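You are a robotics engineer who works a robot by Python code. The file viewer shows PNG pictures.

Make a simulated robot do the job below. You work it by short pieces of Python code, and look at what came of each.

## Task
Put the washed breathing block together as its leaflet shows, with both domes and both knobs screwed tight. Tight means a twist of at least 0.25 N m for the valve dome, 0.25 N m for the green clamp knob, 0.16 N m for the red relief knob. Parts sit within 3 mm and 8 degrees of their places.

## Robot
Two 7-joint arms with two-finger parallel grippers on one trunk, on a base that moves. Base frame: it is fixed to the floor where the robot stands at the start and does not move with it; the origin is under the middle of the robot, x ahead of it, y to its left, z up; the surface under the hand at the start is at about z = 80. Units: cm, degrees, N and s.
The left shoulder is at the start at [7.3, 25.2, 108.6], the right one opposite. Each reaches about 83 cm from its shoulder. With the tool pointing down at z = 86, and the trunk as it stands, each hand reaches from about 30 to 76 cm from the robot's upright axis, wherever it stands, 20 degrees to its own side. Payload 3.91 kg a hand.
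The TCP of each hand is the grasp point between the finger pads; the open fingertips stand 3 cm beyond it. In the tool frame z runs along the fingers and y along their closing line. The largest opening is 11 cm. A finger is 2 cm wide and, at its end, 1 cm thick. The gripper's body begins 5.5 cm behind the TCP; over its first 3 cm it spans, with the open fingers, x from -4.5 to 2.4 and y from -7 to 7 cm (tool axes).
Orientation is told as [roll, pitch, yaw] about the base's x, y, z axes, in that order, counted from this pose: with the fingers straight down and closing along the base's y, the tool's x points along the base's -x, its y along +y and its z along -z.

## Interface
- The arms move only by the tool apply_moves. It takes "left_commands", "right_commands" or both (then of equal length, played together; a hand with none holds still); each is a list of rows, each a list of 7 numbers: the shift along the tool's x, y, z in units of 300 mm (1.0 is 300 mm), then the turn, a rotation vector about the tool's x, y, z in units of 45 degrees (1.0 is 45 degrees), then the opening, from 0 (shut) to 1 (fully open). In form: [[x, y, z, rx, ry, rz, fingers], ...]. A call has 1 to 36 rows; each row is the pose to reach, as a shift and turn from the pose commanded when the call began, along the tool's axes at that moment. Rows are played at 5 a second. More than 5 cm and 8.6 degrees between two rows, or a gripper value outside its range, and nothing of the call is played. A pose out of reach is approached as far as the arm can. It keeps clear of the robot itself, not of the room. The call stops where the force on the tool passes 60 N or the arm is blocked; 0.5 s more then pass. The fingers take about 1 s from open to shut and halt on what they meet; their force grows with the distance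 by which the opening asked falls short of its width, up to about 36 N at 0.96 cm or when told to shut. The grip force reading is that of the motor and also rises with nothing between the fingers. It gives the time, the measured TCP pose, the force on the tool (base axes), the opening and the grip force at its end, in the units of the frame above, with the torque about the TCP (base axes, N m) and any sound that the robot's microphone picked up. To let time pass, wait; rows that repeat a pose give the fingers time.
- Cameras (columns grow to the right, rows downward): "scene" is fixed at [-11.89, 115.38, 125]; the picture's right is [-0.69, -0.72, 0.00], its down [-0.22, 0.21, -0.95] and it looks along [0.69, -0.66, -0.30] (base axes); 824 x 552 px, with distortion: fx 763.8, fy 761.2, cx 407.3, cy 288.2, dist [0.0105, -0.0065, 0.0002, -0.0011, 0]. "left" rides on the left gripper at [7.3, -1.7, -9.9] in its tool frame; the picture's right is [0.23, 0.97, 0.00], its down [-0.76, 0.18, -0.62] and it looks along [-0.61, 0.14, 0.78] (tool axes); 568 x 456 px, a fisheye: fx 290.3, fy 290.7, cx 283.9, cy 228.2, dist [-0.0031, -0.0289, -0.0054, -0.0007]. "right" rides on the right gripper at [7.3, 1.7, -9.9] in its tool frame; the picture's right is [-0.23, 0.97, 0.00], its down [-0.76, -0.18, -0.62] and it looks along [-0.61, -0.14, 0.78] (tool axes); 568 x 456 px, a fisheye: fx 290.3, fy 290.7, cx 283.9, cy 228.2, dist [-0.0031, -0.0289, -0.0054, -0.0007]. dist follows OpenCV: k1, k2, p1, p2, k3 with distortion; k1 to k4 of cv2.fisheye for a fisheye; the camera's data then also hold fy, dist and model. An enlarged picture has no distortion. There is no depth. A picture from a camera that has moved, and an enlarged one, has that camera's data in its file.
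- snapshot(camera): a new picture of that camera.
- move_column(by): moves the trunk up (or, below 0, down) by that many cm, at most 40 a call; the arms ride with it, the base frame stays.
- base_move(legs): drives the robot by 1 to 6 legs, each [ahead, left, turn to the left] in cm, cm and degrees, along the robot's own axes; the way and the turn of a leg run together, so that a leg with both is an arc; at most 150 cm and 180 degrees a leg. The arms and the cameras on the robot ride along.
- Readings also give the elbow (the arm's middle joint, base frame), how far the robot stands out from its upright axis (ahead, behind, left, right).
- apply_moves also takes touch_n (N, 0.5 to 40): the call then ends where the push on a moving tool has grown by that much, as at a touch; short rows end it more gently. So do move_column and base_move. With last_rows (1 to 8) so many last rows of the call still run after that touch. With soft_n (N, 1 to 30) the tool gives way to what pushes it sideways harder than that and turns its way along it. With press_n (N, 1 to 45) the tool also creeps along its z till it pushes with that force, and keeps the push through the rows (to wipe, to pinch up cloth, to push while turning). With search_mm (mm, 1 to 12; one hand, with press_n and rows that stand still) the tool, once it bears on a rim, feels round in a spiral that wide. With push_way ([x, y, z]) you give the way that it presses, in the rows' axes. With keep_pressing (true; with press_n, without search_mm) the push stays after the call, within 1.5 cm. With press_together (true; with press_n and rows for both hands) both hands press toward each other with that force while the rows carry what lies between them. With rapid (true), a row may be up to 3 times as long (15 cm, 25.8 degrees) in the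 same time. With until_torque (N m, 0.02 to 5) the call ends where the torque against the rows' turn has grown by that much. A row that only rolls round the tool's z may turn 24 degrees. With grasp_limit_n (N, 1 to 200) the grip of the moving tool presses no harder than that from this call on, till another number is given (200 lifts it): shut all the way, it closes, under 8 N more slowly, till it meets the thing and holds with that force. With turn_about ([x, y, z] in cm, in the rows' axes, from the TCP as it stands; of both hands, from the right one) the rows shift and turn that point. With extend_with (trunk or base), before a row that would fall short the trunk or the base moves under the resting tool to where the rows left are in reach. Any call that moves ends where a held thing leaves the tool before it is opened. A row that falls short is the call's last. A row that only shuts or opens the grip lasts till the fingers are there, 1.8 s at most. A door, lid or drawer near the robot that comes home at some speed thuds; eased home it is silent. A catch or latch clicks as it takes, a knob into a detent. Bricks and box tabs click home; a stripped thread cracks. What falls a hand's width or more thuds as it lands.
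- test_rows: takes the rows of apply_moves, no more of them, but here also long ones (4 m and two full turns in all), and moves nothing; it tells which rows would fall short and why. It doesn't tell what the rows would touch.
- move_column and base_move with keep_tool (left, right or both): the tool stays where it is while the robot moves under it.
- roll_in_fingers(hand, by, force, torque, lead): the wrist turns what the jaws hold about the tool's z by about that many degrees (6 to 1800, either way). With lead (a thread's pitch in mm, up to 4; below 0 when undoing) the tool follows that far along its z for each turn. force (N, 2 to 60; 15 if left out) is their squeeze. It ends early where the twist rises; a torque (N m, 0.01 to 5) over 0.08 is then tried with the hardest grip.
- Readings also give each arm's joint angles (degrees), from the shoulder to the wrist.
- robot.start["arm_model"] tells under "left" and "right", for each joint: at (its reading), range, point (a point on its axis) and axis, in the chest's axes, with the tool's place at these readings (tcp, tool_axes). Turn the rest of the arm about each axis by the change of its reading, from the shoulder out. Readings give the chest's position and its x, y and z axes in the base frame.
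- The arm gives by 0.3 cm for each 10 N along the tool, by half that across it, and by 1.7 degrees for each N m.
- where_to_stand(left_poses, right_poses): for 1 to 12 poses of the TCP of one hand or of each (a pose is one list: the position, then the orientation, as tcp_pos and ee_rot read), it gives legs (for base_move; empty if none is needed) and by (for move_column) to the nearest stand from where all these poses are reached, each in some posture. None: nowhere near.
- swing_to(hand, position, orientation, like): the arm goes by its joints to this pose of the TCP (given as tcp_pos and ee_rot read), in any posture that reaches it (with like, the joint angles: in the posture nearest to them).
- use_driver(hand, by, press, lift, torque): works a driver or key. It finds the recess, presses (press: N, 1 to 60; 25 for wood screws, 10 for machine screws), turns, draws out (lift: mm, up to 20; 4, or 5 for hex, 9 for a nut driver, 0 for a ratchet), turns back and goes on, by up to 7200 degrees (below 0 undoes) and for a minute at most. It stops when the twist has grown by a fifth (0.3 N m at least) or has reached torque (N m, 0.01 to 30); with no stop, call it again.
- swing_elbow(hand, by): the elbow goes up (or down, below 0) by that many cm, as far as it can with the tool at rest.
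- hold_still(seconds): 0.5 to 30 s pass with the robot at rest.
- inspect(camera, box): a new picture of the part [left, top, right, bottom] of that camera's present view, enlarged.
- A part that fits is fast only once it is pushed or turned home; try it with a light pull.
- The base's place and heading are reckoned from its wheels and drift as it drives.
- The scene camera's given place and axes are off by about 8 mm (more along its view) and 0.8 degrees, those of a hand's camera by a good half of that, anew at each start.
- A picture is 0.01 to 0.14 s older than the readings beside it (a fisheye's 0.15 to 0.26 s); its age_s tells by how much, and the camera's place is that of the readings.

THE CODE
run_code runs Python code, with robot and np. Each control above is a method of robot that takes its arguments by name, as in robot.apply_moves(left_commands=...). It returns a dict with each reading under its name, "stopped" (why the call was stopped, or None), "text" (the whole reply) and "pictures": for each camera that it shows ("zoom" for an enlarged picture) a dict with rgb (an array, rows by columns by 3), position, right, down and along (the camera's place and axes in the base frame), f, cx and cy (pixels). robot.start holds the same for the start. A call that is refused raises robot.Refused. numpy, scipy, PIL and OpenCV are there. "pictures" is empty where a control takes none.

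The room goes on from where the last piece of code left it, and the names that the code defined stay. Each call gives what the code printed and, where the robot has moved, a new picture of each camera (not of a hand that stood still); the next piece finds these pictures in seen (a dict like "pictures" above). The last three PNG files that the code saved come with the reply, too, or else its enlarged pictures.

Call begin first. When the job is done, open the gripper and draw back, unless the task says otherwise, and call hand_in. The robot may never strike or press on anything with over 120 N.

Request:
begin()

```text
The code runs in /workdir/runs/start0.
clock: 0.0
left_tcp_pos: [32.53, 41.14, 108.84]
left_ee_rot: [0.0, -0.1, 0.1]
left_wrist_force: [-0.4, 0.1, -0.2]
left_ft_torque: [0.0, 0.0, 0.0]
left_gripper_width: 11.0
left_grip_force: 0.1
left_joint angles: [38.0, 100.8, 24.8, 124.0, 118.2, -109.2, 40.7]
left_elbow: [9.28, 57.46, 116.43]
right_tcp_pos: [43.28, 1.01, 108.84]
right_ee_rot: [0.1, -0.1, -0.1]
right_wrist_force: [-0.8, -0.3, -0.1]
right_ft_torque: [0.03, 0.03, -0.01]
right_gripper_width: 11.02
right_grip_force: 0.1
right_joint angles: [128.5, 7.2, -65.1, 93.1, 100.1, -115.2, 89.9]
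right_elbow: [40.12, -26.41, 114.27]
trunk travel left (down, up): [-35.0, 16.4]
robot x, y, heading: [0.08, 0.26, -0.0]
stands out: [48.8, 30.6, 65.1, 33.2]
chest position: [5.5, 0.02, 109.71]
chest axes: [[0.8595, 0.0, -0.5112], [0.0, 1.0, 0.0], [0.5112, 0.0, 0.8595]]
at 0 s; pictures: scene, right, left
```

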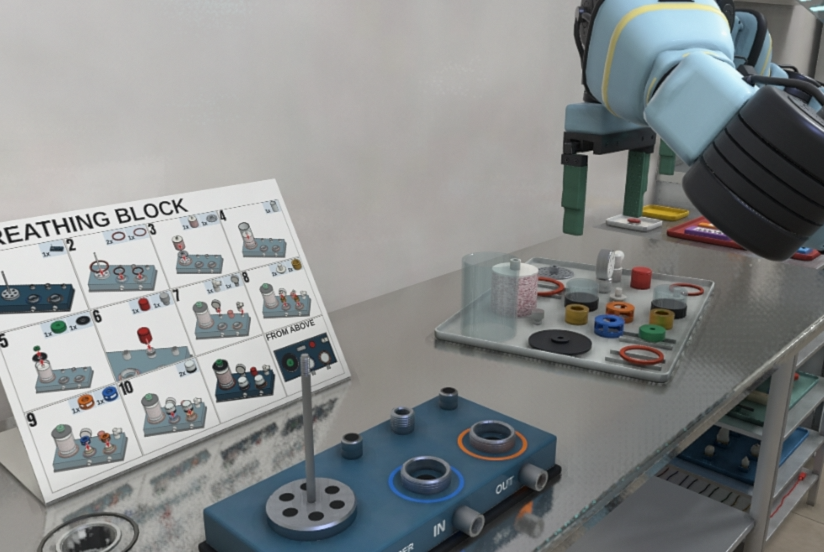

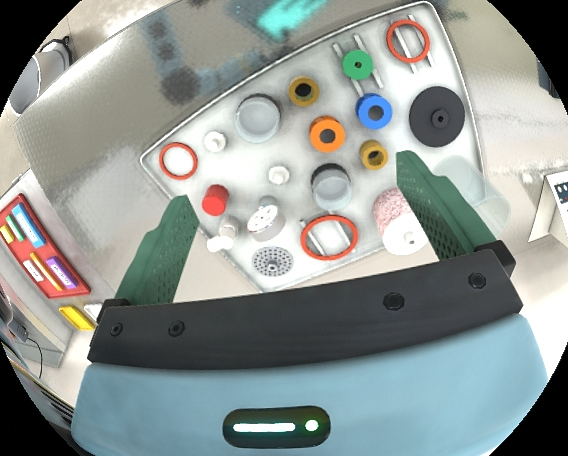

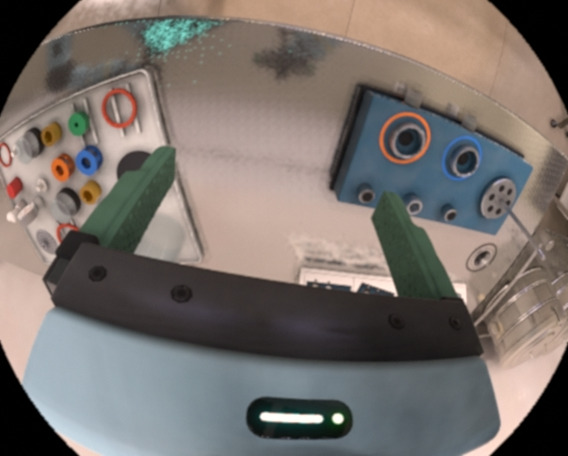

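```python
import numpy as np, cv2
from PIL import Image
print(robot.start.keys())
for k,v in robot.start['pictures'].items():
    print(k,{a:(b if a!='rgb' else b.shape) for a,b in v.items()})
print(robot.start['arm_model'])
def save(name,rgb):
    Image.fromarray(np.asarray(rgb).astype(np.uint8)).save(name)
r=robot.inspect(camera='scene',box=[0,170,180,350]); save('a.png',r['pictures']['zoom']['rgb'])
r=robot.inspect(camera='scene',box=[150,170,330,350]); save('b.png',r['pictures']['zoom']['rgb'])
r=robot.inspect(camera='scene',box=[0,310,200,510]); save('c.png',r['pictures']['zoom']['rgb'])
print(r['text'])
```

```text
dict_keys(['stopped', 'text', 'clock', 'left_tcp_pos', 'left_ee_rot', 'left_wrist_force', 'left_ft_torque', 'left_gripper_width', 'left_grip_force', 'left_joint angles', 'left_elbow', 'right_tcp_pos', 'right_ee_rot', 'right_wrist_force', 'right_ft_torque', 'right_gripper_width', 'right_grip_force', 'right_joint angles', 'right_elbow', 'trunk travel left (down, up)', 'robot x, y, heading', 'stands out', 'chest position', 'chest axes', 'pictures', 'arm_model'])
scene {'position': array([-11.89, 115.38, 125.  ]), 'right': array([-0.6948, -0.7192,  0.    ]), 'down': array([-0.2172,  0.2099, -0.9533]), 'along': array([ 0.6856, -0.6624, -0.302 ]), 'f': 763.8, 'cx': 407.3, 'cy': 288.2, 'fy': 761.2, 'dist': array([ 0.0105, -0.0065,  0.0002, -0.0011,  0.    ]), 'model': 'radial', 'age_s': 0.083, 'rgb': (552, 824, 3)}
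right {'position': array([ 36.  ,   2.57, 118.82]), 'right': array([ 2.271e-01,  9.739e-01, -5.000e-04]), 'down': array([ 0.7619, -0.1774,  0.6229]), 'along': array([ 0.6066, -0.1419, -0.7823]), 'f': 290.3, 'cx': 283.9, 'cy': 228.2, 'fy': 290.7, 'dist': array([-0.0031, -0.0289, -0.0054, -0.0007]), 'model': 'fisheye', 'age_s': 0.219, 'rgb': (456, 568, 3)}
left {'position': array([ 25.09,  39.4 , 118.72]), 'right': array([-2.275e-01,  9.738e-01,  6.000e-04]), 'down': array([0.7617, 0.1776, 0.6231]), 'along': array([ 0.6067,  0.1422, -0.7821]), 'f': 290.3, 'cx': 283.9, 'cy': 228.2, 'fy': 290.7, 'dist': array([-0.0031, -0.0289, -0.0054, -0.0007]), 'model': 'fisheye', 'age_s': 0.218, 'rgb': (456, 568, 3)}
{'left': {'at': [37.99, 100.84, 24.79, 124.0, 118.24, -109.23, 40.66], 'range': [[-66.0, 170.0], [-23.0, 147.0], [-147.0, 147.0], [2.0, 144.0], [-164.0, 164.0], [-115.0, 115.0], [-172.0, 172.0]], 'point': [[2.0, 18.2, 0.0], [2.0, 25.2, 0.0], [0.84, 35.01, 1.48], [-0.47, 57.65, 7.58], [4.42, 53.92, 15.82], [13.78, 41.08, 29.39], [16.59, 41.08, 24.66]], 'axis': [[0.0, -1.0, 0.0], [0.7882, 0.0, 0.6155], [0.1158, -0.9822, -0.1482], [0.8793, 0.1707, -0.4446], [-0.4478, 0.6146, -0.6495], [-0.5591, -0.7593, -0.333], [-0.5114, -0.0003, 0.8593]], 'slides': [False, False, False, False, False, False, False], 'tcp': [23.49, 41.09, 13.06], 'tool_axes': [[-0.8593, -0.0011, -0.5114], [-0.0011, 1.0, -0.0004], [0.5114, 0.0003, -0.8593]]}, 'right': {'at': [128.54, 7.15, -65.06, 93.08, 100.06, -115.17, 89.91], 'range': [[-66.0, 170.0], [-23.0, 147.0], [-147.0, 147.0], [2.0, 144.0], [-164.0, 164.0], [-115.0, 115.0], [-172.0, 172.0]], 'point': [[2.0, -18.2, 0.0], [2.0, -25.2, 0.0], [9.75, -26.44, 6.17], [27.31, -26.64, 21.77], [27.48, -17.97, 27.29], [22.97, 0.93, 34.94], [25.78, 0.93, 30.22]],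 'axis': [[0.0, -1.0, 0.0], [0.6231, 0.0, -0.7822], [0.7761, -0.1245, 0.6182], [-0.606, -0.4183, 0.6765], [-0.2159, 0.9051, 0.3663], [0.8597, -0.0016, 0.5108], [0.5108, -0.0001, -0.8597]], 'slides': [False, False, False, False, False, False, False], 'tcp': [32.67, 0.93, 18.61], 'tool_axes': [[-0.8597, 0.0002, -0.5108], [0.0002, 1.0, 0.0], [0.5108, -0.0001, -0.8597]]}}
2.74 times; it has an f, cx and cy of its own
at 0 s; pictures: a.png, b.png, c.png
```

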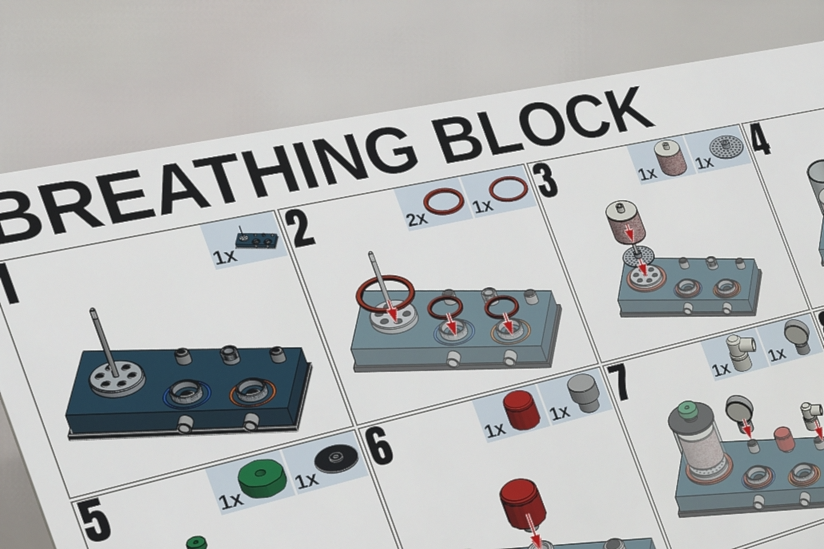

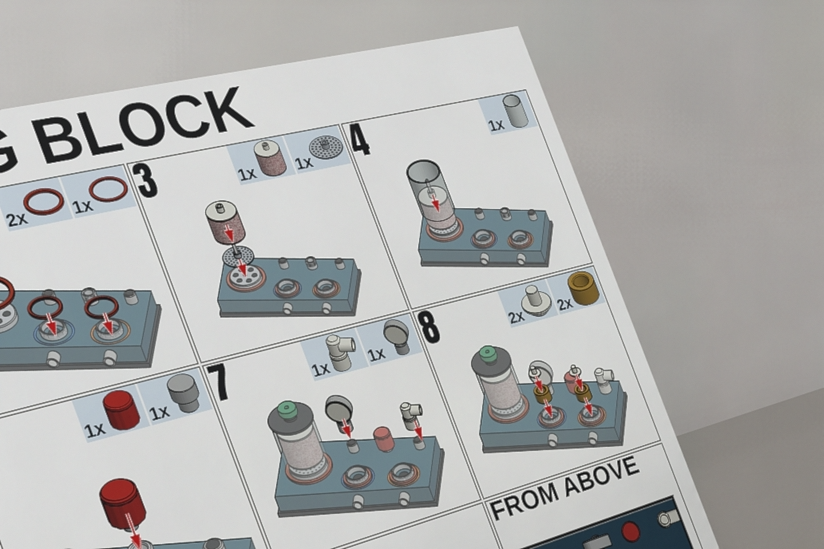

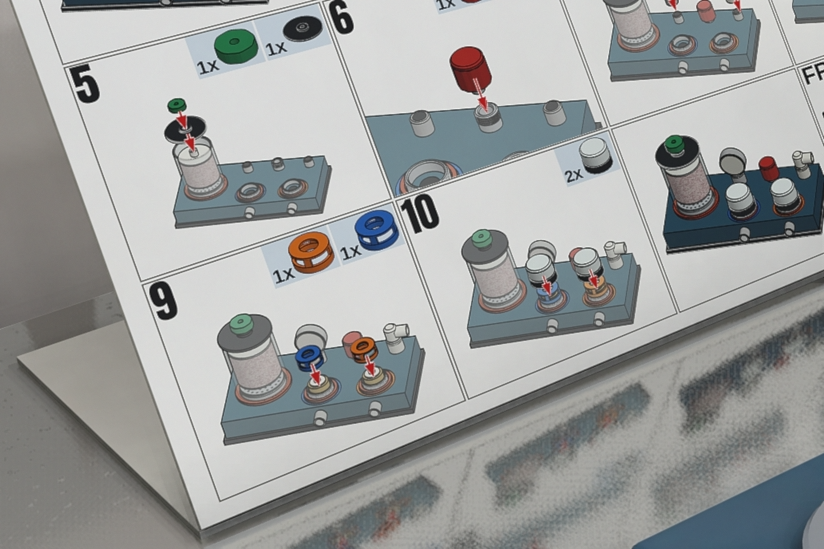

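```python
def zoom(cam,box,name):
    r=robot.inspect(camera=cam,box=box); save(name,r['pictures']['zoom']['rgb']); return r['pictures']['zoom']
z=zoom('scene',[195,305,355,415],'a.png')
z=zoom('scene',[80,280,200,385],'b.png')
z=zoom('scene',[170,250,325,350],'c.png')
print({a:(b if a!='rgb' else b.shape) for a,b in z.items()})
```

```text
{'position': array([-11.89, 115.38, 125.  ]), 'right': array([-0.6948, -0.7192,  0.    ]), 'down': array([-0.2172,  0.2099, -0.9533]), 'along': array([ 0.6856, -0.6624, -0.302 ]), 'f': 4071.9, 'cx': 1262.6, 'cy': 211.6, 'age_s': 0.083, 'rgb': (549, 824, 3)}
at 0 s; pictures: a.png, b.png, c.png
```

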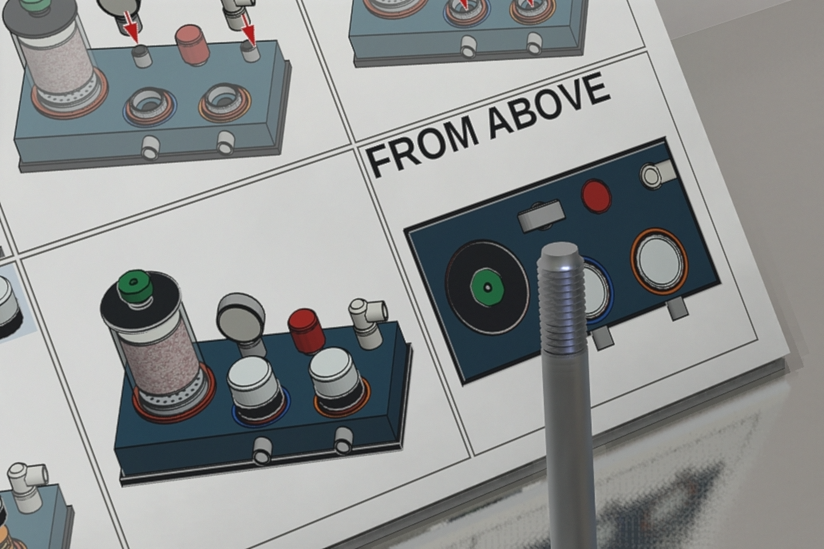

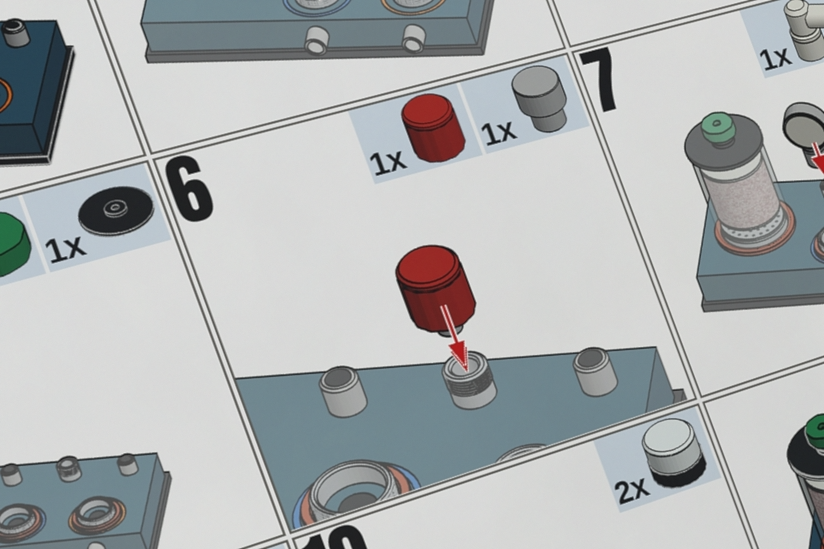

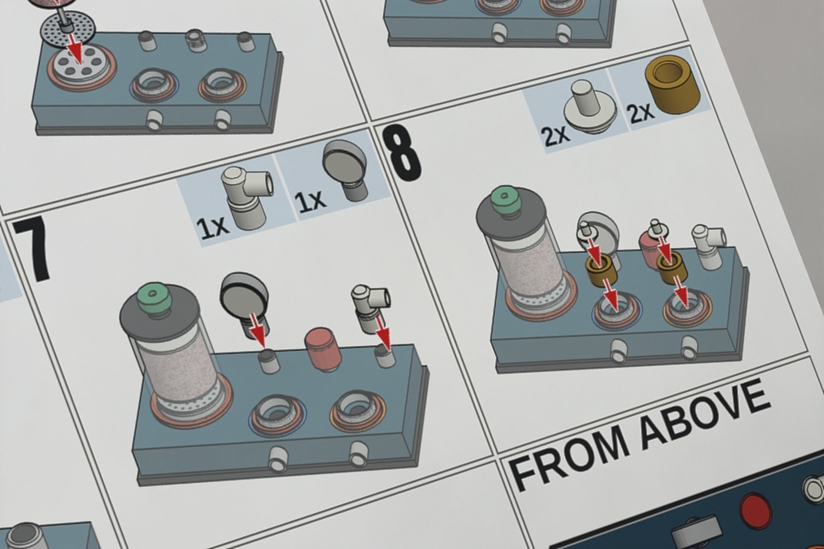

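```python
z=zoom('scene',[430,230,600,345],'a.png')
z=zoom('scene',[550,235,730,385],'b.png')
z=zoom('scene',[200,340,570,552],'c.png')
```

```text
at 0 s; pictures: a.png, b.png, c.png
```

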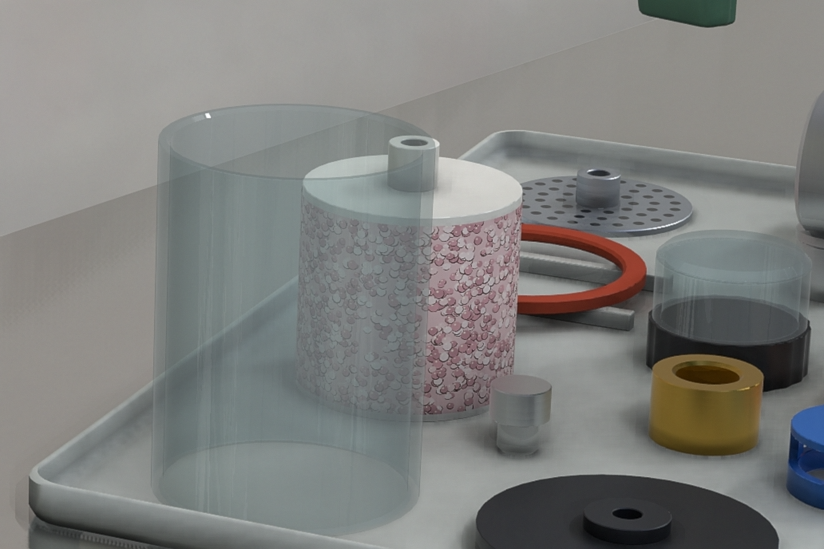

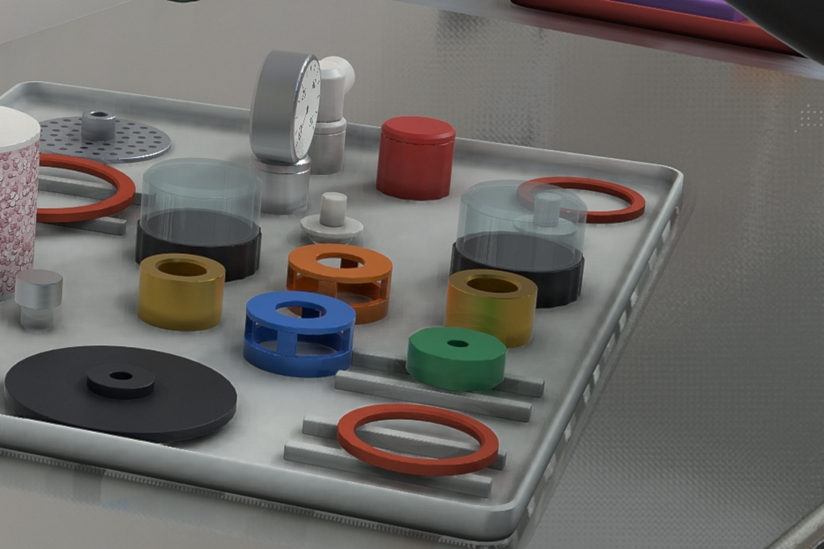

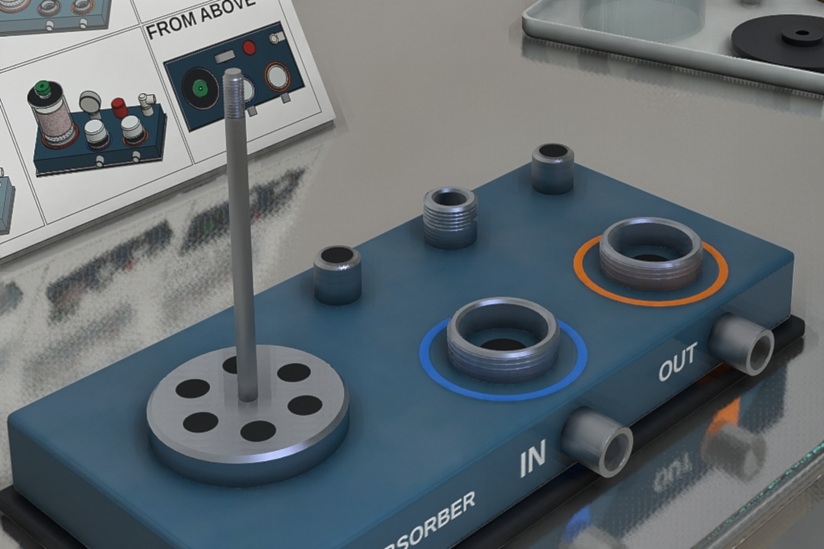

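```python
z=zoom('right',[130,90,330,290],'a.png')
print({a:(b if a!='rgb' else b.shape) for a,b in z.items()})
z=zoom('right',[280,0,520,270],'b.png')
z=zoom('left',[320,60,560,280],'c.png')
```

```text
{'position': array([ 36.  ,   2.57, 118.82]), 'right': array([ 2.271e-01,  9.739e-01, -5.000e-04]), 'down': array([ 0.7619, -0.1774,  0.6229]), 'along': array([ 0.6066, -0.1419, -0.7823]), 'f': 687.2, 'cx': 448.0, 'cy': 402.0, 'age_s': 0.219, 'rgb': (568, 568, 3)}
at 0 s; pictures: a.png, b.png, c.png
```

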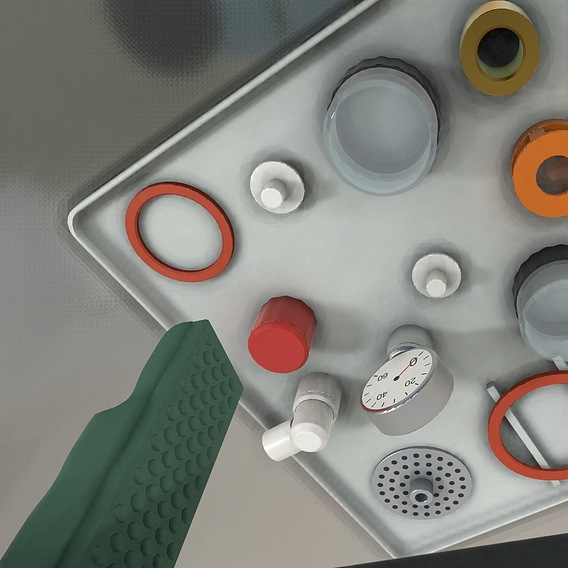

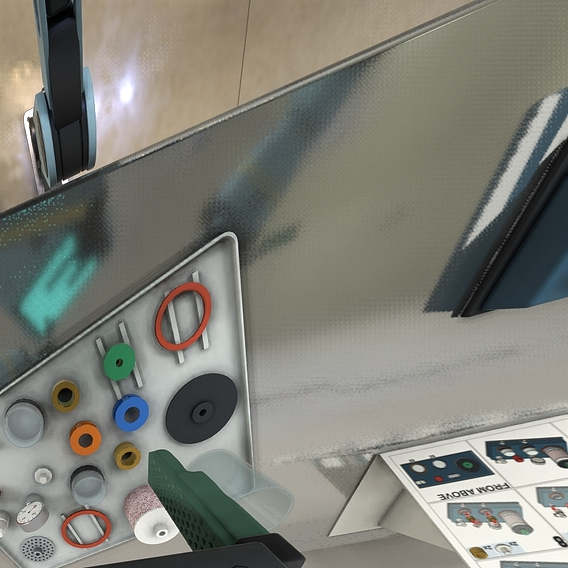

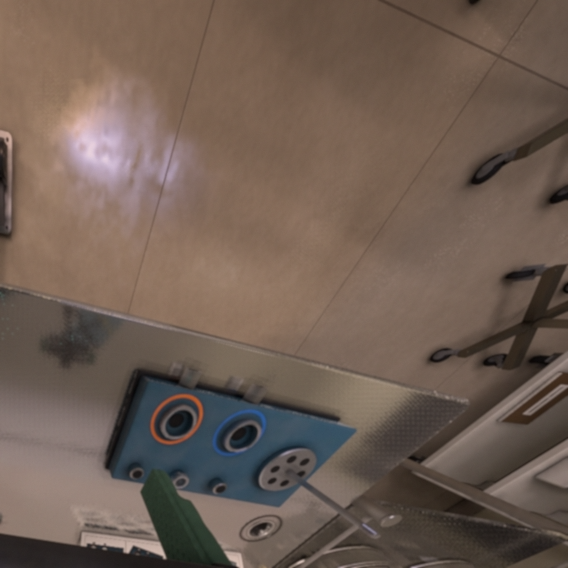

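```python
from scipy.spatial.transform import Rotation as Rot
from scipy.optimize import least_squares
np.set_printoptions(precision=2,suppress=True,linewidth=160)
R0=np.diag([-1.,1,-1])
def rpy2R(e): return Rot.from_euler('xyz',e,degrees=True).as_matrix()@R0
def R2rpy(R): return Rot.from_matrix(R@R0.T).as_euler('xyz',degrees=True)
def camray(p,u,v):
    m=p.get('model')
    fy=p.get('fy',p['f'])
    K=np.array([[p['f'],0,p['cx']],[0,fy,p['cy']],[0,0,1.]])
    pt=np.array([[[u,v]]],float)
    if m=='fisheye':
        xd=(u-p['cx'])/p['f']; yd=(v-p['cy'])/fy; rd=np.hypot(xd,yd); th=rd; k=p['dist']
        for _ in range(30):
            f=th*(1+k[0]*th**2+k[1]*th**4+k[2]*th**6+k[3]*th**8)-rd
            df=1+3*k[0]*th**2+5*k[1]*th**4+7*k[2]*th**6+9*k[3]*th**8
            th-=f/df
        d=np.array([np.sin(th)*xd/max(rd,1e-9),np.sin(th)*yd/max(rd,1e-9),np.cos(th)])
    elif m=='radial':
        x,y=cv2.undistortPoints(pt,K,np.array(p['dist']))[0,0]; d=np.array([x,y,1.])
    else: d=np.array([(u-p['cx'])/p['f'],(v-p['cy'])/fy,1.])
    return d/np.linalg.norm(d)
def camR(p):
    M=np.array([p['right'],p['down'],p['along']]).T
    U,_,Vt=np.linalg.svd(M); return U@Vt
def ray(p,u,v): return np.array(p['position'],float),camR(p)@camray(p,u,v)
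def onz(p,u,v,z):
    o,d=ray(p,u,v); return o+d*(z-o[2])/d[2]
def tri(rays):
    A=np.zeros((3,3));b=np.zeros(3)
    for o,d in rays:
        M=np.eye(3)-np.outer(d,d);A+=M;b+=M@o
    x=np.linalg.solve(A,b)
    return x,[float(np.linalg.norm(np.cross(x-o,d))) for o,d in rays]
def proj(p,X):
    X=np.atleast_2d(X); c=(X-np.array(p['position']))@camR(p); fy=p.get('fy',p['f']); m=p.get('model')
    if m=='fisheye':
        r=np.hypot(c[:,0],c[:,1]); th=np.arctan2(r,c[:,2]);k=p['dist']
        td=th*(1+k[0]*th**2+k[1]*th**4+k[2]*th**6+k[3]*th**8); s=td/np.maximum(r,1e-9)
        x,y=c[:,0]*s,c[:,1]*s
    else:
        x,y=c[:,0]/c[:,2],c[:,1]/c[:,2]
        if m=='radial':
            k=p['dist'];r2=x*x+y*y;s=1+k[0]*r2+k[1]*r2*r2+k[4]*r2**3
            x,y=x*s+2*k[2]*x*y+k[3]*(r2+2*x*x),y*s+k[2]*(r2+2*y*y)+2*k[3]*x*y
    return np.stack([x*p['f']+p['cx'],y*fy+p['cy']],1)
S0,Rr0,L0=[robot.start['pictures'][k] for k in ('scene','right','left')]
for n,s,l in [('OUT',(492,431),(406,137)),('IN',(425,469),(463,160)),('abs',(311,501),(499,198)),('p1',(351,437),(450,215)),('p2',(402,411),(414,206)),('p3',(449,391),(366,195))]:
    print(n,tri([ray(S0,*s),ray(L0,*l)]))
for n,s,r in [('green',(652,328),(358,65)),('blue',(609,319),(375,112)),('orange',(620,307),(327,135)),('lid',(560,338),(440,118)),('ring',(641,353),(408,41)),('red',(641,269),(214,204)),('cart',(515,260),(410,238)),('sieve',(555,266),(272,265)),('ring2',(687,289),(178,160))]:
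    print(n,tri([ray(S0,*s),ray(Rr0,*r)]))
```

```text
OUT (array([33.74, 57.72, 85.44]), [0.8414320741546041, 0.841432074154628])
IN (array([33.68, 68.18, 85.25]), [0.6771349566465499, 0.677134956646559])
abs (array([36.92, 79.75, 85.41]), [0.54890688908902, 0.5489068890890249])
p1 (array([42.43, 70.44, 86.19]), [0.535528371124703, 0.5355283711247085])
p2 (array([42.52, 62.99, 86.48]), [0.6082825501852395, 0.6082825501852462])
p3 (array([42.8 , 55.15, 86.26]), [0.588702255879426, 0.5887022558794129])
green (array([41.57, 10.52, 83.15]), [0.22833689244991248, 0.22833689244992572])
blue (array([48.19, 11.93, 83.16]), [0.3769487621739282, 0.37694876217391327])
orange (array([50.29,  5.18, 83.08]), [0.3491266047379024, 0.3491266047378783])
lid (array([50.46, 22.12, 82.01]), [0.3049389191396822, 0.30493891913966875])
ring (array([39.01, 18.1 , 81.88]), [0.2228141201826463, 0.22281412018264038])
red (array([ 56.29, -12.19,  84.93]), [0.5427293438120364, 0.5427293438120373])
cart (array([65.3 , 14.62, 89.71]), [0.7180807003460515, 0.7180807003460474])
sieve (array([72.54, -7.85, 82.78]), [0.7035242891158118, 0.7035242891158289])
ring2 (array([ 49.07, -16.11,  81.95]), [0.2450267799190861, 0.2450267799190955])
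at 0 s; pictures: none, as the robot has not moved
```

```python
ST={'r':robot.start}
GR={'left':1.0,'right':1.0}
def upd(r):
    if 'left_tcp_pos' in r and 'right_tcp_pos' in r: ST['r']=r
    else:
        d=dict(ST['r']); d.update(r); ST['r']=d
    return r
def pose(h):
    r=ST['r']; return np.array(r[h+'_tcp_pos'],float),rpy2R(r[h+'_ee_rot'])
def mkrow(p0,Ra,p,R,g):
    return list(Ra.T@(np.array(p)-p0)/30.)+list(Rot.from_matrix(Ra.T@R).as_rotvec(degrees=True)/45.)+[float(g)]
def path(h,wps,step=3.0,astep=7.0,g=None,ease=True):
    p0,Ra=pose(h); g=GR[h] if g is None else g
    out=[];pc,Rc=p0,Ra
    for p,R in wps:
        p=np.array(p,float); R=Rc if R is None else R
        rv=Rot.from_matrix(Rc.T@R).as_rotvec()
        n=max(1,int(np.ceil(max(np.linalg.norm(p-pc)/step,np.degrees(np.linalg.norm(rv))/astep))))
        ss=np.arange(1,n+1)/n
        if ease and n>=2:
            ss=np.array(sorted([0.35/n]+list(ss)+[1-0.35/n]))
        for s in ss: out.append((pc+(p-pc)*s,Rc@Rot.from_rotvec(rv*s).as_matrix()))
        pc,Rc=p,R
    return out
def brief(h,r=None):
    r=r or ST['r']
    print(h,'pos',np.array(r[h+'_tcp_pos']),'rot',np.array(r[h+'_ee_rot']),'F',np.array(r[h+'_wrist_force']),'T',r[h+'_ft_torque'],'w',r[h+'_gripper_width'],'gf',r[h+'_grip_force'],'stop',r.get('stopped'))
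def test(h,wps):
    p0,Ra=pose(h)
    rows=[mkrow(p0,Ra,p,R,GR[h]) for p,R in wps]
    return robot.test_rows(**{h+'_commands':rows})['text']
for n,p in [('abs',[37,80,103]),('ring2',[49,-16,84]),('sieve',[72.5,-8,85]),('elbow',[63,-12,88]),('cart',[65,14.6,88])]:
    print(n,test('left',[([p[0],p[1],105],R0),(p,R0)]))
print(robot.where_to_stand(left_poses=[[37,80,103,0,0,0],[49,-16,84,0,0,0],[72.5,-8,85,0,0,0],[63,-12,88,0,0,0],[33.7,57.7,87,0,0,0]]))
for u,v in [(25,45),(150,18),(300,30),(450,70)]: print(onz(L0,u,v,80))
z=zoom('right',[150,0,420,100],'a.png')
z=zoom('scene',[520,300,824,552],'b.png')
```

```text
abs every row is in reach
ring2 left hand would fall short: row 1, 2 (row 1: joint 2 at its end (1 is at the shoulder); short by 28.4 cm and 0.0 degrees; no clear posture reaches the last pose from here; it does with the base 10.0 cm ahead and 0.0 to the left; it does with the tool turned by [-15.0, 0.0, 0.0] degrees about the base axes; with extend_with the robot looks for a place from which the rows are in reach)
sieve left hand would fall short: row 1, 2 (row 1: joint 2 at its end (1 is at the shoulder); short by 31.6 cm and 0.0 degrees; no clear posture reaches the last pose from here; it does with the base 20.0 cm ahead and 0.0 to the left; with extend_with the robot looks for a place from which the rows are in reach)
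elbow left hand would fall short: row 1, 2 (row 1: joint 2 at its end (1 is at the shoulder); short by 29.8 cm and 0.0 degrees; no clear posture reaches the last pose from here; it does with the base 7.1 cm ahead and -7.1 to the left; it does with the tool turned by [0.0, -30.0, 0.0] degrees about the base axes; with extend_with the robot looks for a place from which the rows are in reach)
cart left hand would fall short: row 1, 2 (row 1: joint 2 at its end (1 is at the shoulder); short by 9.7 cm and 0.0 degrees; another posture of the arm reaches the last pose; with extend_with the robot looks for a place from which the rows are in reach)
{'stopped': None, 'text': 'legs: [[22.5, 0.0, 0.0], [0.0, 0.0, -15.0]]\nby: 10.0', 'legs': [[22.5, 0.0, 0.0], [0.0, 0.0, -15.0]], 'by': 10.0, 'pictures': {}}
[24.62 -8.68 80.  ]
[24.58 21.12 80.  ]
[24.04 41.23 80.  ]
[21.73 62.94 80.  ]
at 0 s; pictures: scene, a.png, b.png
```

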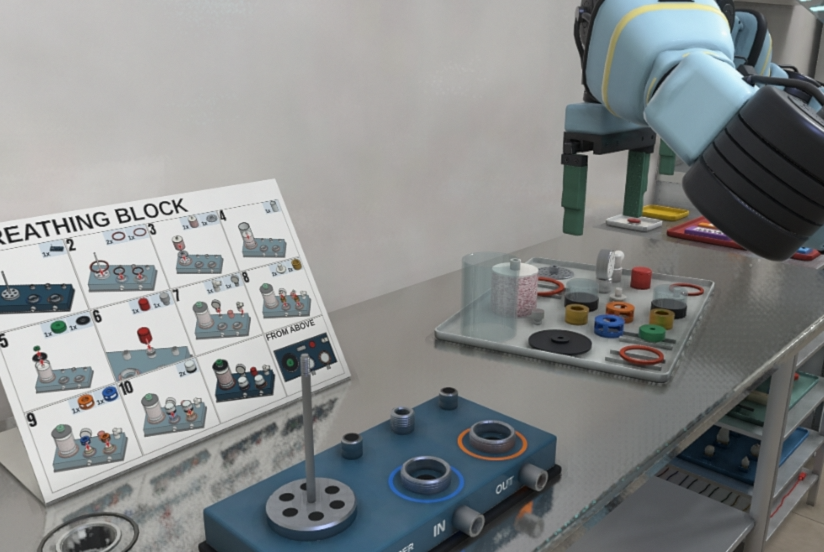

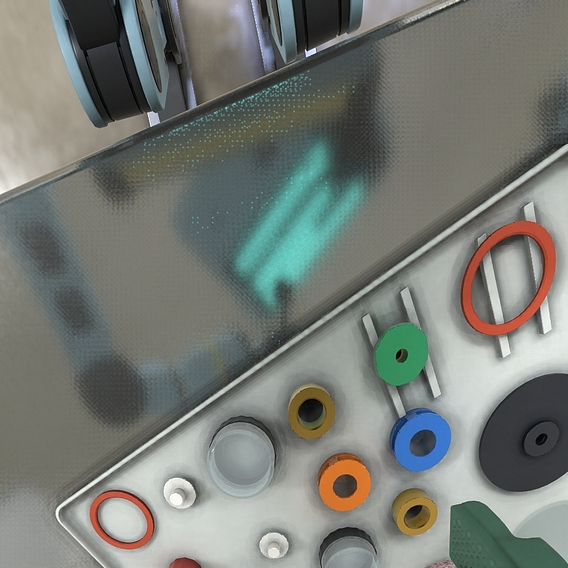

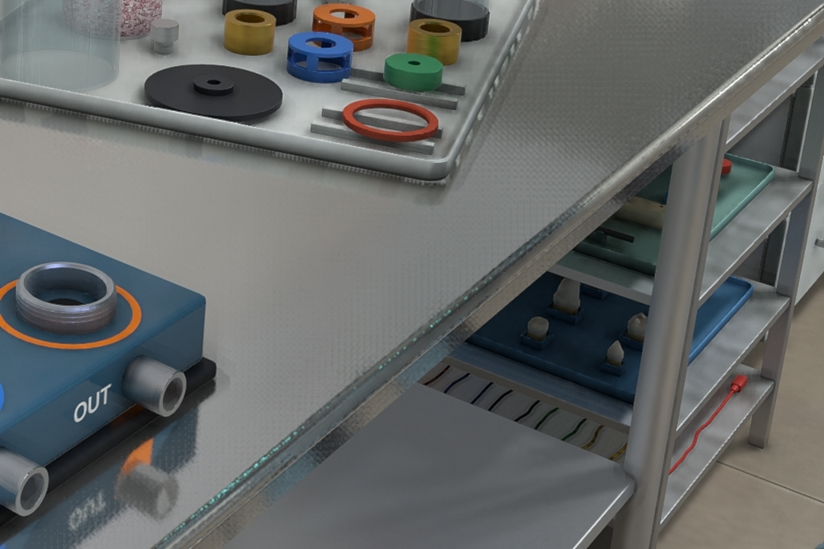

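```python
def go(h,wps,step=3.0,astep=7.0,g=None,hold=0,quiet=False,**kw):
    """wps: list of (pos,R); straight lines. Rows are relative to the measured pose."""
    if isinstance(wps,tuple): wps=[wps]
    if g is not None: GR[h]=g
    pts=path(h,wps,step,astep)
    pts+= [pts[-1]]*hold
    p0,Ra=pose(h)
    while pts:
        ch,pts=pts[:36],pts[36:]
        r=upd(getattr(robot,'apply_moves')(**{h+'_commands':[mkrow(p0,Ra,p,R,GR[h]) for p,R in ch]},**kw))
        p0,Ra=ch[-1]
        if r.get('stopped'): break
    for k,v in r['pictures'].items(): CAM[k]=v
    if not quiet or r.get('stopped'): brief(h)
    return r
CAM=dict(robot.start['pictures'])
def Ryaw(y,tilt=0):
    # tilt>0: fingers lean toward tool -x side's opposite (camera goes up)
    return rpy2R([0,0,y])@Rot.from_euler('y',tilt,degrees=True).as_matrix()
def zat(cam,X,half,name=None,mag=None):
    p=CAM[cam]; X=np.array(X,float)
    uv=proj(p,X)[0]; d=np.linalg.norm(X-p['position'])
    hp=half/d*p['f'] if mag is None else p['rgb'].shape[1]/2/mag
    H,W=p['rgb'].shape[:2]
    hv=hp*(0.667 if cam=='scene' else 1)
    box=[max(0,uv[0]-hp),max(0,uv[1]-hv),min(W,uv[0]+hp),min(H,uv[1]+hv)]
    z=robot.inspect(camera=cam,box=[int(round(b)) for b in box])['pictures']['zoom']
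    if name: save(name,z['rgb'])
    return z
r=go('right',([52,-6,101],R0))
print(r['text'])
z=zat('right',[52,-10,82],8,'a.png')
z=zat('right',[64,-8,83],8,'b.png')
z=zat('right',[54,4,83],8,'c.png')
```

```text
right pos [ 52.07  -6.16 100.98] rot [ 0.2  0.  -0.1] F [0.2 0.3 0.5] T [-0.02, -0.01, 0.01] w 11.02 gf 0.1 stop None
clock: 1.8
left_tcp_pos: [32.54, 41.12, 108.84]
left_ee_rot: [0.0, -0.1, 0.1]
left_wrist_force: [0.1, -0.2, 0.0]
left_ft_torque: [-0.01, -0.01, -0.01]
left_gripper_width: 11.0
left_grip_force: 0.0
left_joint angles: [37.9, 100.7, 24.7, 124.1, 118.1, -109.2, 40.7]
left_elbow: [9.4, 57.74, 116.24]
right_tcp_pos: [52.07, -6.16, 100.98]
right_ee_rot: [0.2, 0.0, -0.1]
right_wrist_force: [0.2, 0.3, 0.5]
right_ft_torque: [-0.02, -0.01, 0.01]
right_gripper_width: 11.02
right_grip_force: 0.1
right_joint angles: [129.8, 19.7, -82.9, 88.9, 98.6, -100.2, 70.6]
right_elbow: [39.25, -33.79, 114.05]
right joints allow a turn about the tool's z of: [100.0, -240.0]
trunk travel left (down, up): [-35.0, 16.4]
robot x, y, heading: [0.08, 0.26, -0.0]
stands out: [56.8, 30.6, 65.1, 40.3]
chest position: [5.6, -0.1, 109.68]
chest axes: [[0.8599, 0.0001, -0.5105], [0.0, 1.0, 0.0001], [0.5105, -0.0001, 0.8599]]
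at 2 s; pictures: scene, right, a.png, b.png, c.png
```

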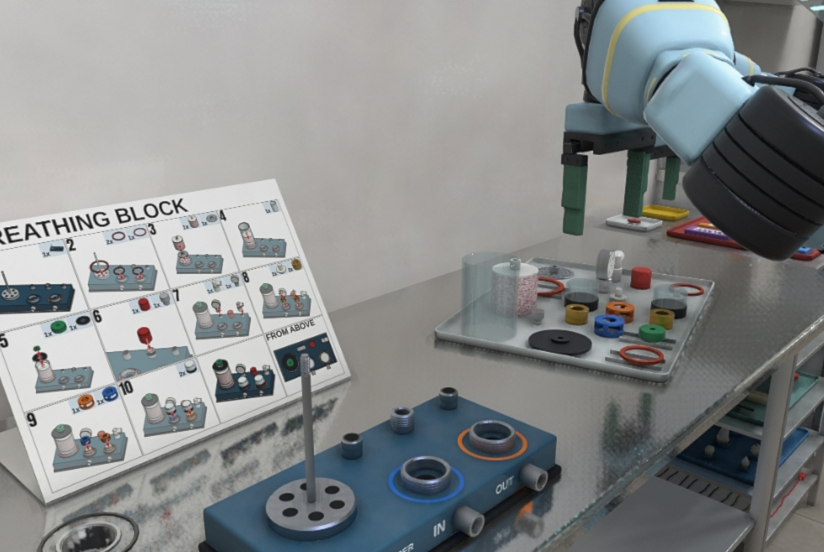

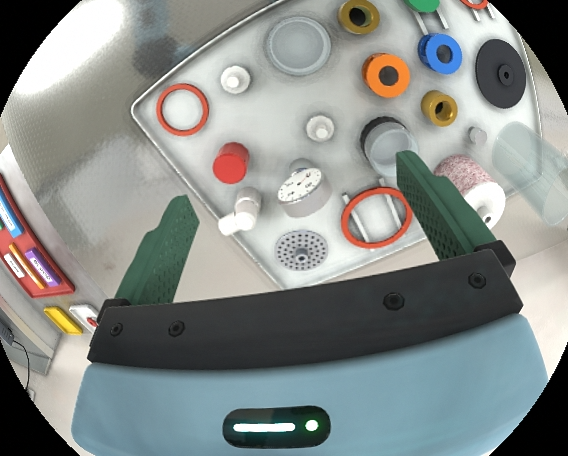

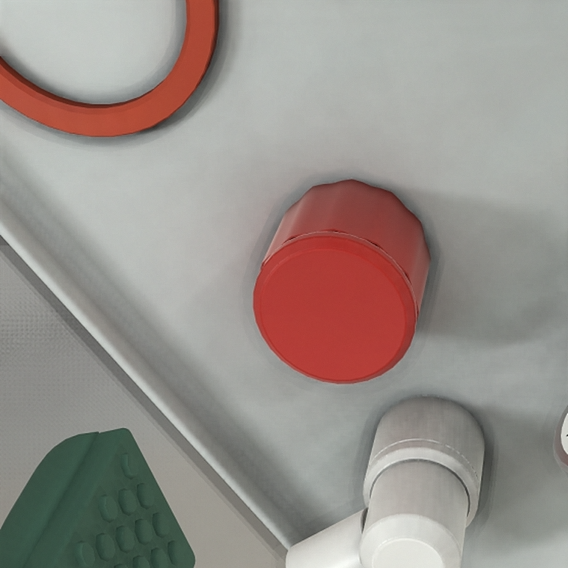

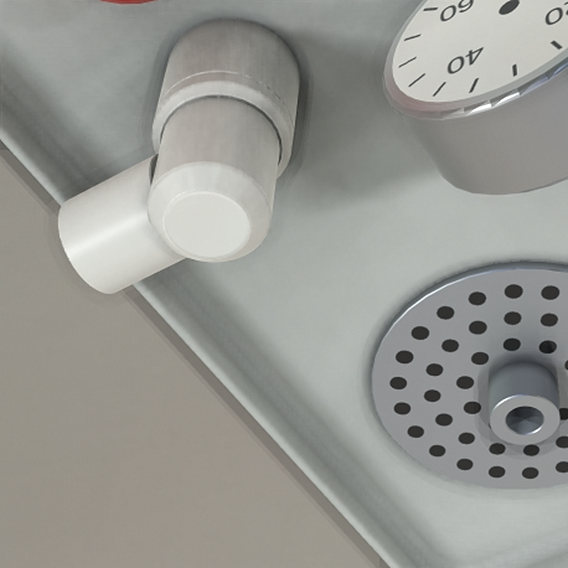

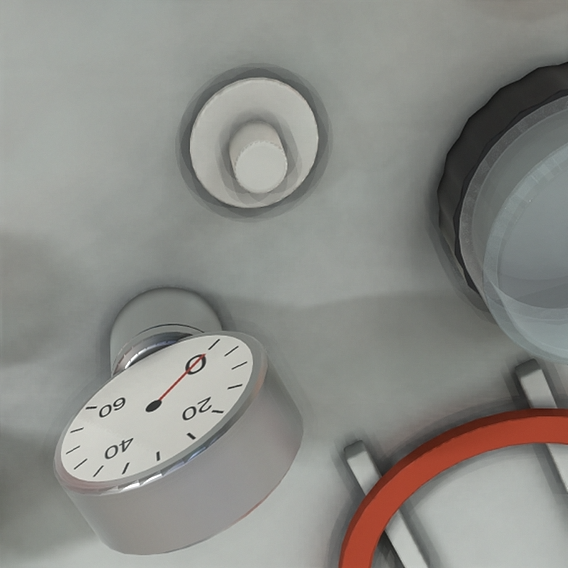

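```python
print(r['pictures'].keys(), seen.keys())
MOUNT={}
for h in ('left','right'):
    p=robot.start['pictures'][h]; P=np.array(robot.start[h+'_tcp_pos']); R=rpy2R(robot.start[h+'_ee_rot'])
    print(h,R.T@(p['position']-P)); print(np.round(R.T@camR(p),4).tolist())
p=seen['right'];P,R=pose('right'); print(R.T@(p['position']-P)); print(np.round(R.T@camR(p),4).tolist())
def nommount(h):
    s=1 if h=='right' else -1
    p=robot.start['pictures'][h]; R=rpy2R(robot.start[h+'_ee_rot'])
    return np.array([7.3,1.7*s,-9.9]),R.T@camR(p)
for h in ('left','right'): MOUNT[h]=nommount(h)
def cam_now(cam):
    p=dict(robot.start['pictures'][cam])
    if cam!='scene':
        P,R=pose(cam); t,M=MOUNT[cam]; C=R@M
        p.update(position=P+R@t,right=C[:,0],down=C[:,1],along=C[:,2])
    return p
def zat(cam,X,half,name=None):
    p=cam_now(cam); X=np.array(X,float)
    uv=proj(p,X)[0]; d=np.linalg.norm(X-p['position'])
    hp=half/d*p['f']
    H,W=p['rgb'].shape[:2]
    hv=hp*(0.667 if cam=='scene' else 1)
    box=[max(0,uv[0]-hp),max(0,uv[1]-hv),min(W,uv[0]+hp),min(H,uv[1]+hv)]
    z=robot.inspect(camera=cam,box=[int(round(b)) for b in box])['pictures']['zoom']
    z['cam']=cam
    if cam!='scene': z['tcp']=pose(cam)
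    if name: save(name,z['rgb'])
    return z
def topview(p,z,x0,x1,y0,y1,s=20,name=None,grid=5):
    xs=x1-(np.arange(int((x1-x0)*s))+.5)/s; ys=y1-(np.arange(int((y1-y0)*s))+.5)/s
    X,Y=np.meshgrid(xs,ys,indexing='ij')
    uv=proj(p,np.stack([X.ravel(),Y.ravel(),np.full(X.size,z)],1)).reshape(X.shape+(2,)).astype(np.float32)
    im=cv2.remap(np.ascontiguousarray(p['rgb']),uv[...,0],uv[...,1],cv2.INTER_CUBIC)
    if grid:
        for x in np.arange(np.ceil(x0/grid)*grid,x1,grid):
            v=int((x1-x)*s); cv2.line(im,(0,v),(10,v),(255,255,0),1); cv2.putText(im,'%g'%x,(12,v+4),0,.4,(255,255,0),1)
            for y in np.arange(np.ceil(y0/grid)*grid,y1,grid): cv2.drawMarker(im,(int((y1-y)*s),v),(0,0,255),0,5)
        for y in np.arange(np.ceil(y0/grid)*grid,y1,grid):
            u=int((y1-y)*s); cv2.putText(im,'%g'%y,(u-8,12),0,.4,(255,255,0),1)
    if name: save(name,im)
    return im
topview(seen['right'],81,32,80,-24,30,18,'a.png')
z=zat('right',[48,-10,82],8,'b.png')
z=zat('right',[58,14,83],8,'c.png')
```

```text
dict_keys([]) dict_keys(['scene', 'right', 'left'])
left [ 7.43 -1.73 -9.89]
[[0.2258, -0.7631, -0.6056], [0.9742, 0.1763, 0.1411], [-0.001, -0.6218, 0.7832]]
right [ 7.27  1.56 -9.99]
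[[-0.2254, -0.7633, -0.6054], [0.9743, -0.175, -0.1422], [0.0026, -0.6219, 0.7831]]
[ 7.33  1.74 -9.9 ]
[[-0.2247, -0.7624, -0.6068], [0.9744, -0.1744, -0.1417], [0.0022, -0.6231, 0.7821]]
at 2 s; pictures: a.png, b.png, c.png
```

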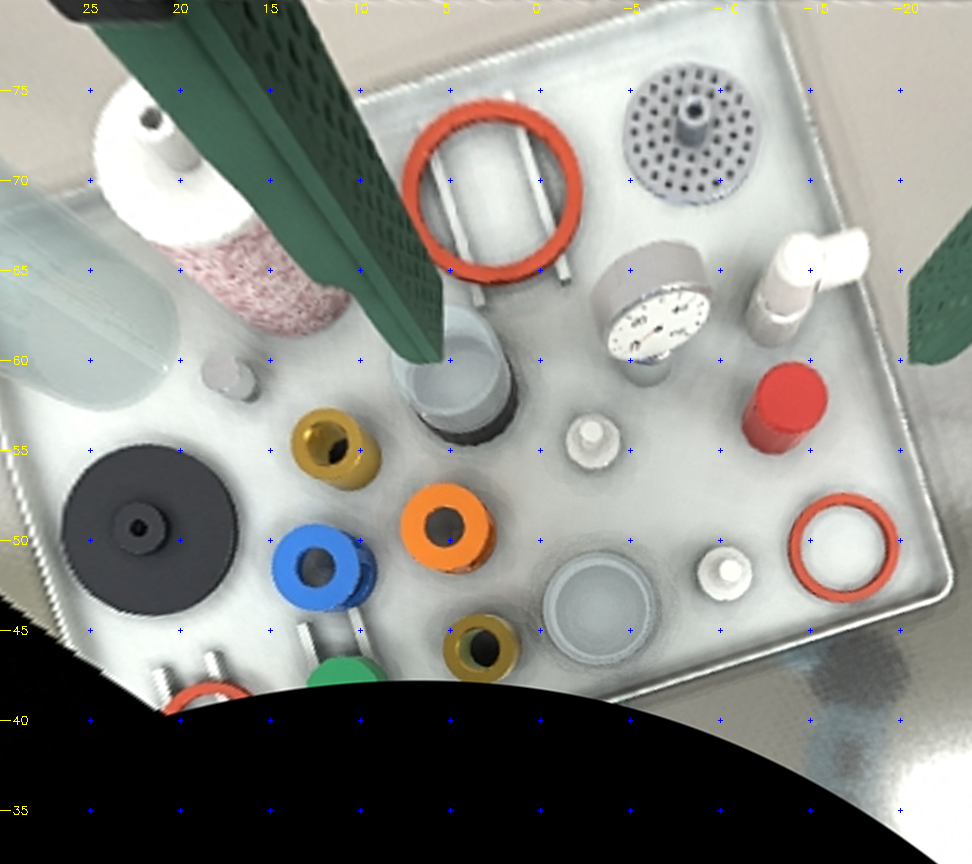

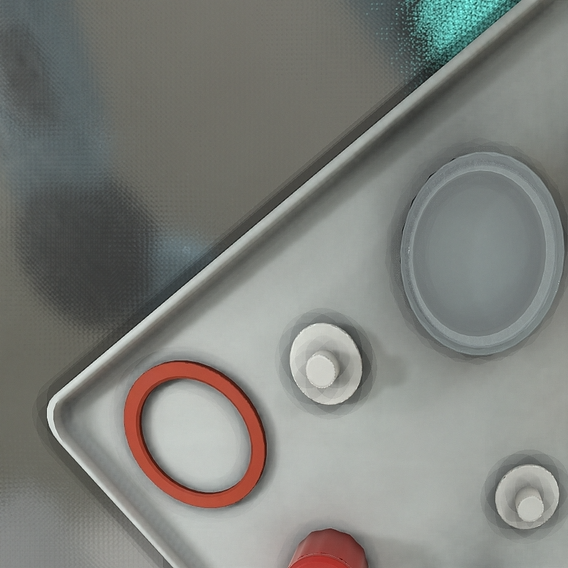

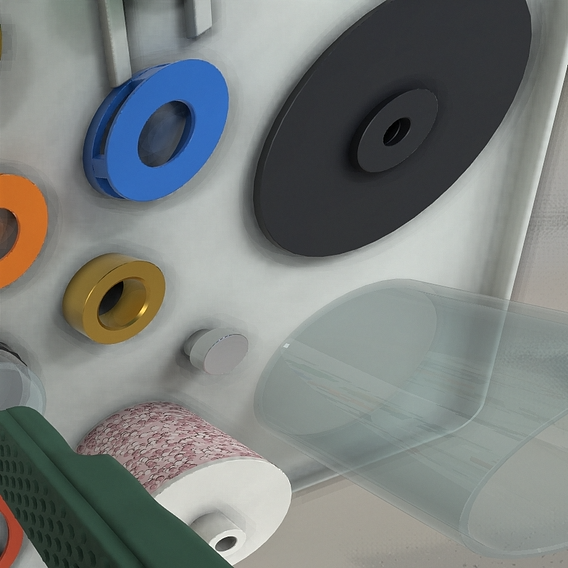

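```python
r=go('right',[([50,-8,110],R0),([40,-38,110],R0)],step=4.5)
r=upd(robot.move_column(by=8)); print(r['text'])
print(test('left',[([36,62,110],R0)]))
r=go('left',([36,62,110],R0)); print(r['text'])
z=zat('left',[37,68,85],14,'a.png')
z=zat('left',[37,80,85],5,'b.png')
```

```text
right pos [ 40.08 -37.88 110.41] rot [-0.3  0.2  0.1] F [-0.2  1.  -0.2] T [0.01, 0.03, -0.01] w 11.02 gf 0.1 stop None
clock: 6.8
left_tcp_pos: [32.53, 41.1, 116.6]
left_ee_rot: [0.1, 0.2, -0.1]
left_wrist_force: [-1.2, 0.5, 0.1]
left_ft_torque: [-0.01, -0.03, -0.04]
left_gripper_width: 11.0
left_grip_force: 0.1
left_joint angles: [33.6, 111.0, 13.7, 121.5, 120.6, -98.5, 34.5]
left_elbow: [6.04, 55.97, 129.75]
right_tcp_pos: [40.11, -37.86, 118.2]
right_ee_rot: [-0.4, 0.4, 0.1]
right_wrist_force: [0.3, 0.1, 0.6]
right_ft_torque: [-0.02, -0.01, 0.0]
right_gripper_width: 11.02
right_grip_force: 0.0
right_joint angles: [138.6, 69.0, -83.5, 109.1, 109.7, -115.3, 45.0]
right_elbow: [18.64, -54.92, 123.53]
trunk travel left (down, up): [-43.0, 8.4]
robot x, y, heading: [0.09, 0.26, -0.0]
stands out: [45.4, 28.0, 63.9, 62.1]
chest position: [3.74, -0.03, 117.72]
chest axes: [[0.9166, 0.0, -0.3998], [0.0, 1.0, -0.0001], [0.3998, 0.0001, 0.9166]]
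every row is in reach
left pos [ 35.98  62.08 110.16] rot [-0.1  0.  -0.1] F [ 0.  -0.6 -0.4] T [0.01, 0.05, 0.01] w 11.0 gf 0.0 stop None
clock: 9.2
left_tcp_pos: [35.98, 62.08, 110.16]
left_ee_rot: [-0.1, 0.0, -0.1]
left_wrist_force: [0.0, -0.6, -0.4]
left_ft_torque: [0.01, 0.05, 0.01]
left_gripper_width: 11.0
left_grip_force: 0.0
left_joint angles: [44.7, 102.7, -13.7, 90.5, 102.1, -98.0, -2.5]
left_elbow: [5.63, 57.71, 124.4]
right_tcp_pos: [39.95, -37.95, 118.36]
right_ee_rot: [-0.3, 0.3, 0.0]
right_wrist_force: [0.2, 0.5, -0.2]
right_ft_torque: [0.03, 0.02, 0.03]
right_gripper_width: 11.02
right_grip_force: 0.0
right_joint angles: [138.4, 69.1, -83.7, 109.2, 109.6, -115.0, 44.9]
right_elbow: [18.69, -55.2, 123.88]
left joints allow a turn about the tool's z of: [170.0, -200.0]
trunk travel left (down, up): [-43.0, 8.4]
robot x, y, heading: [0.08, 0.26, -0.0]
stands out: [45.3, 28.0, 69.1, 62.2]
chest position: [3.51, -0.01, 117.86]
chest axes: [[0.9185, 0.0, -0.3954], [0.0, 1.0, -0.0001], [0.3954, 0.0001, 0.9185]]
at 9 s; pictures: scene, right, left, a.png, b.png
```

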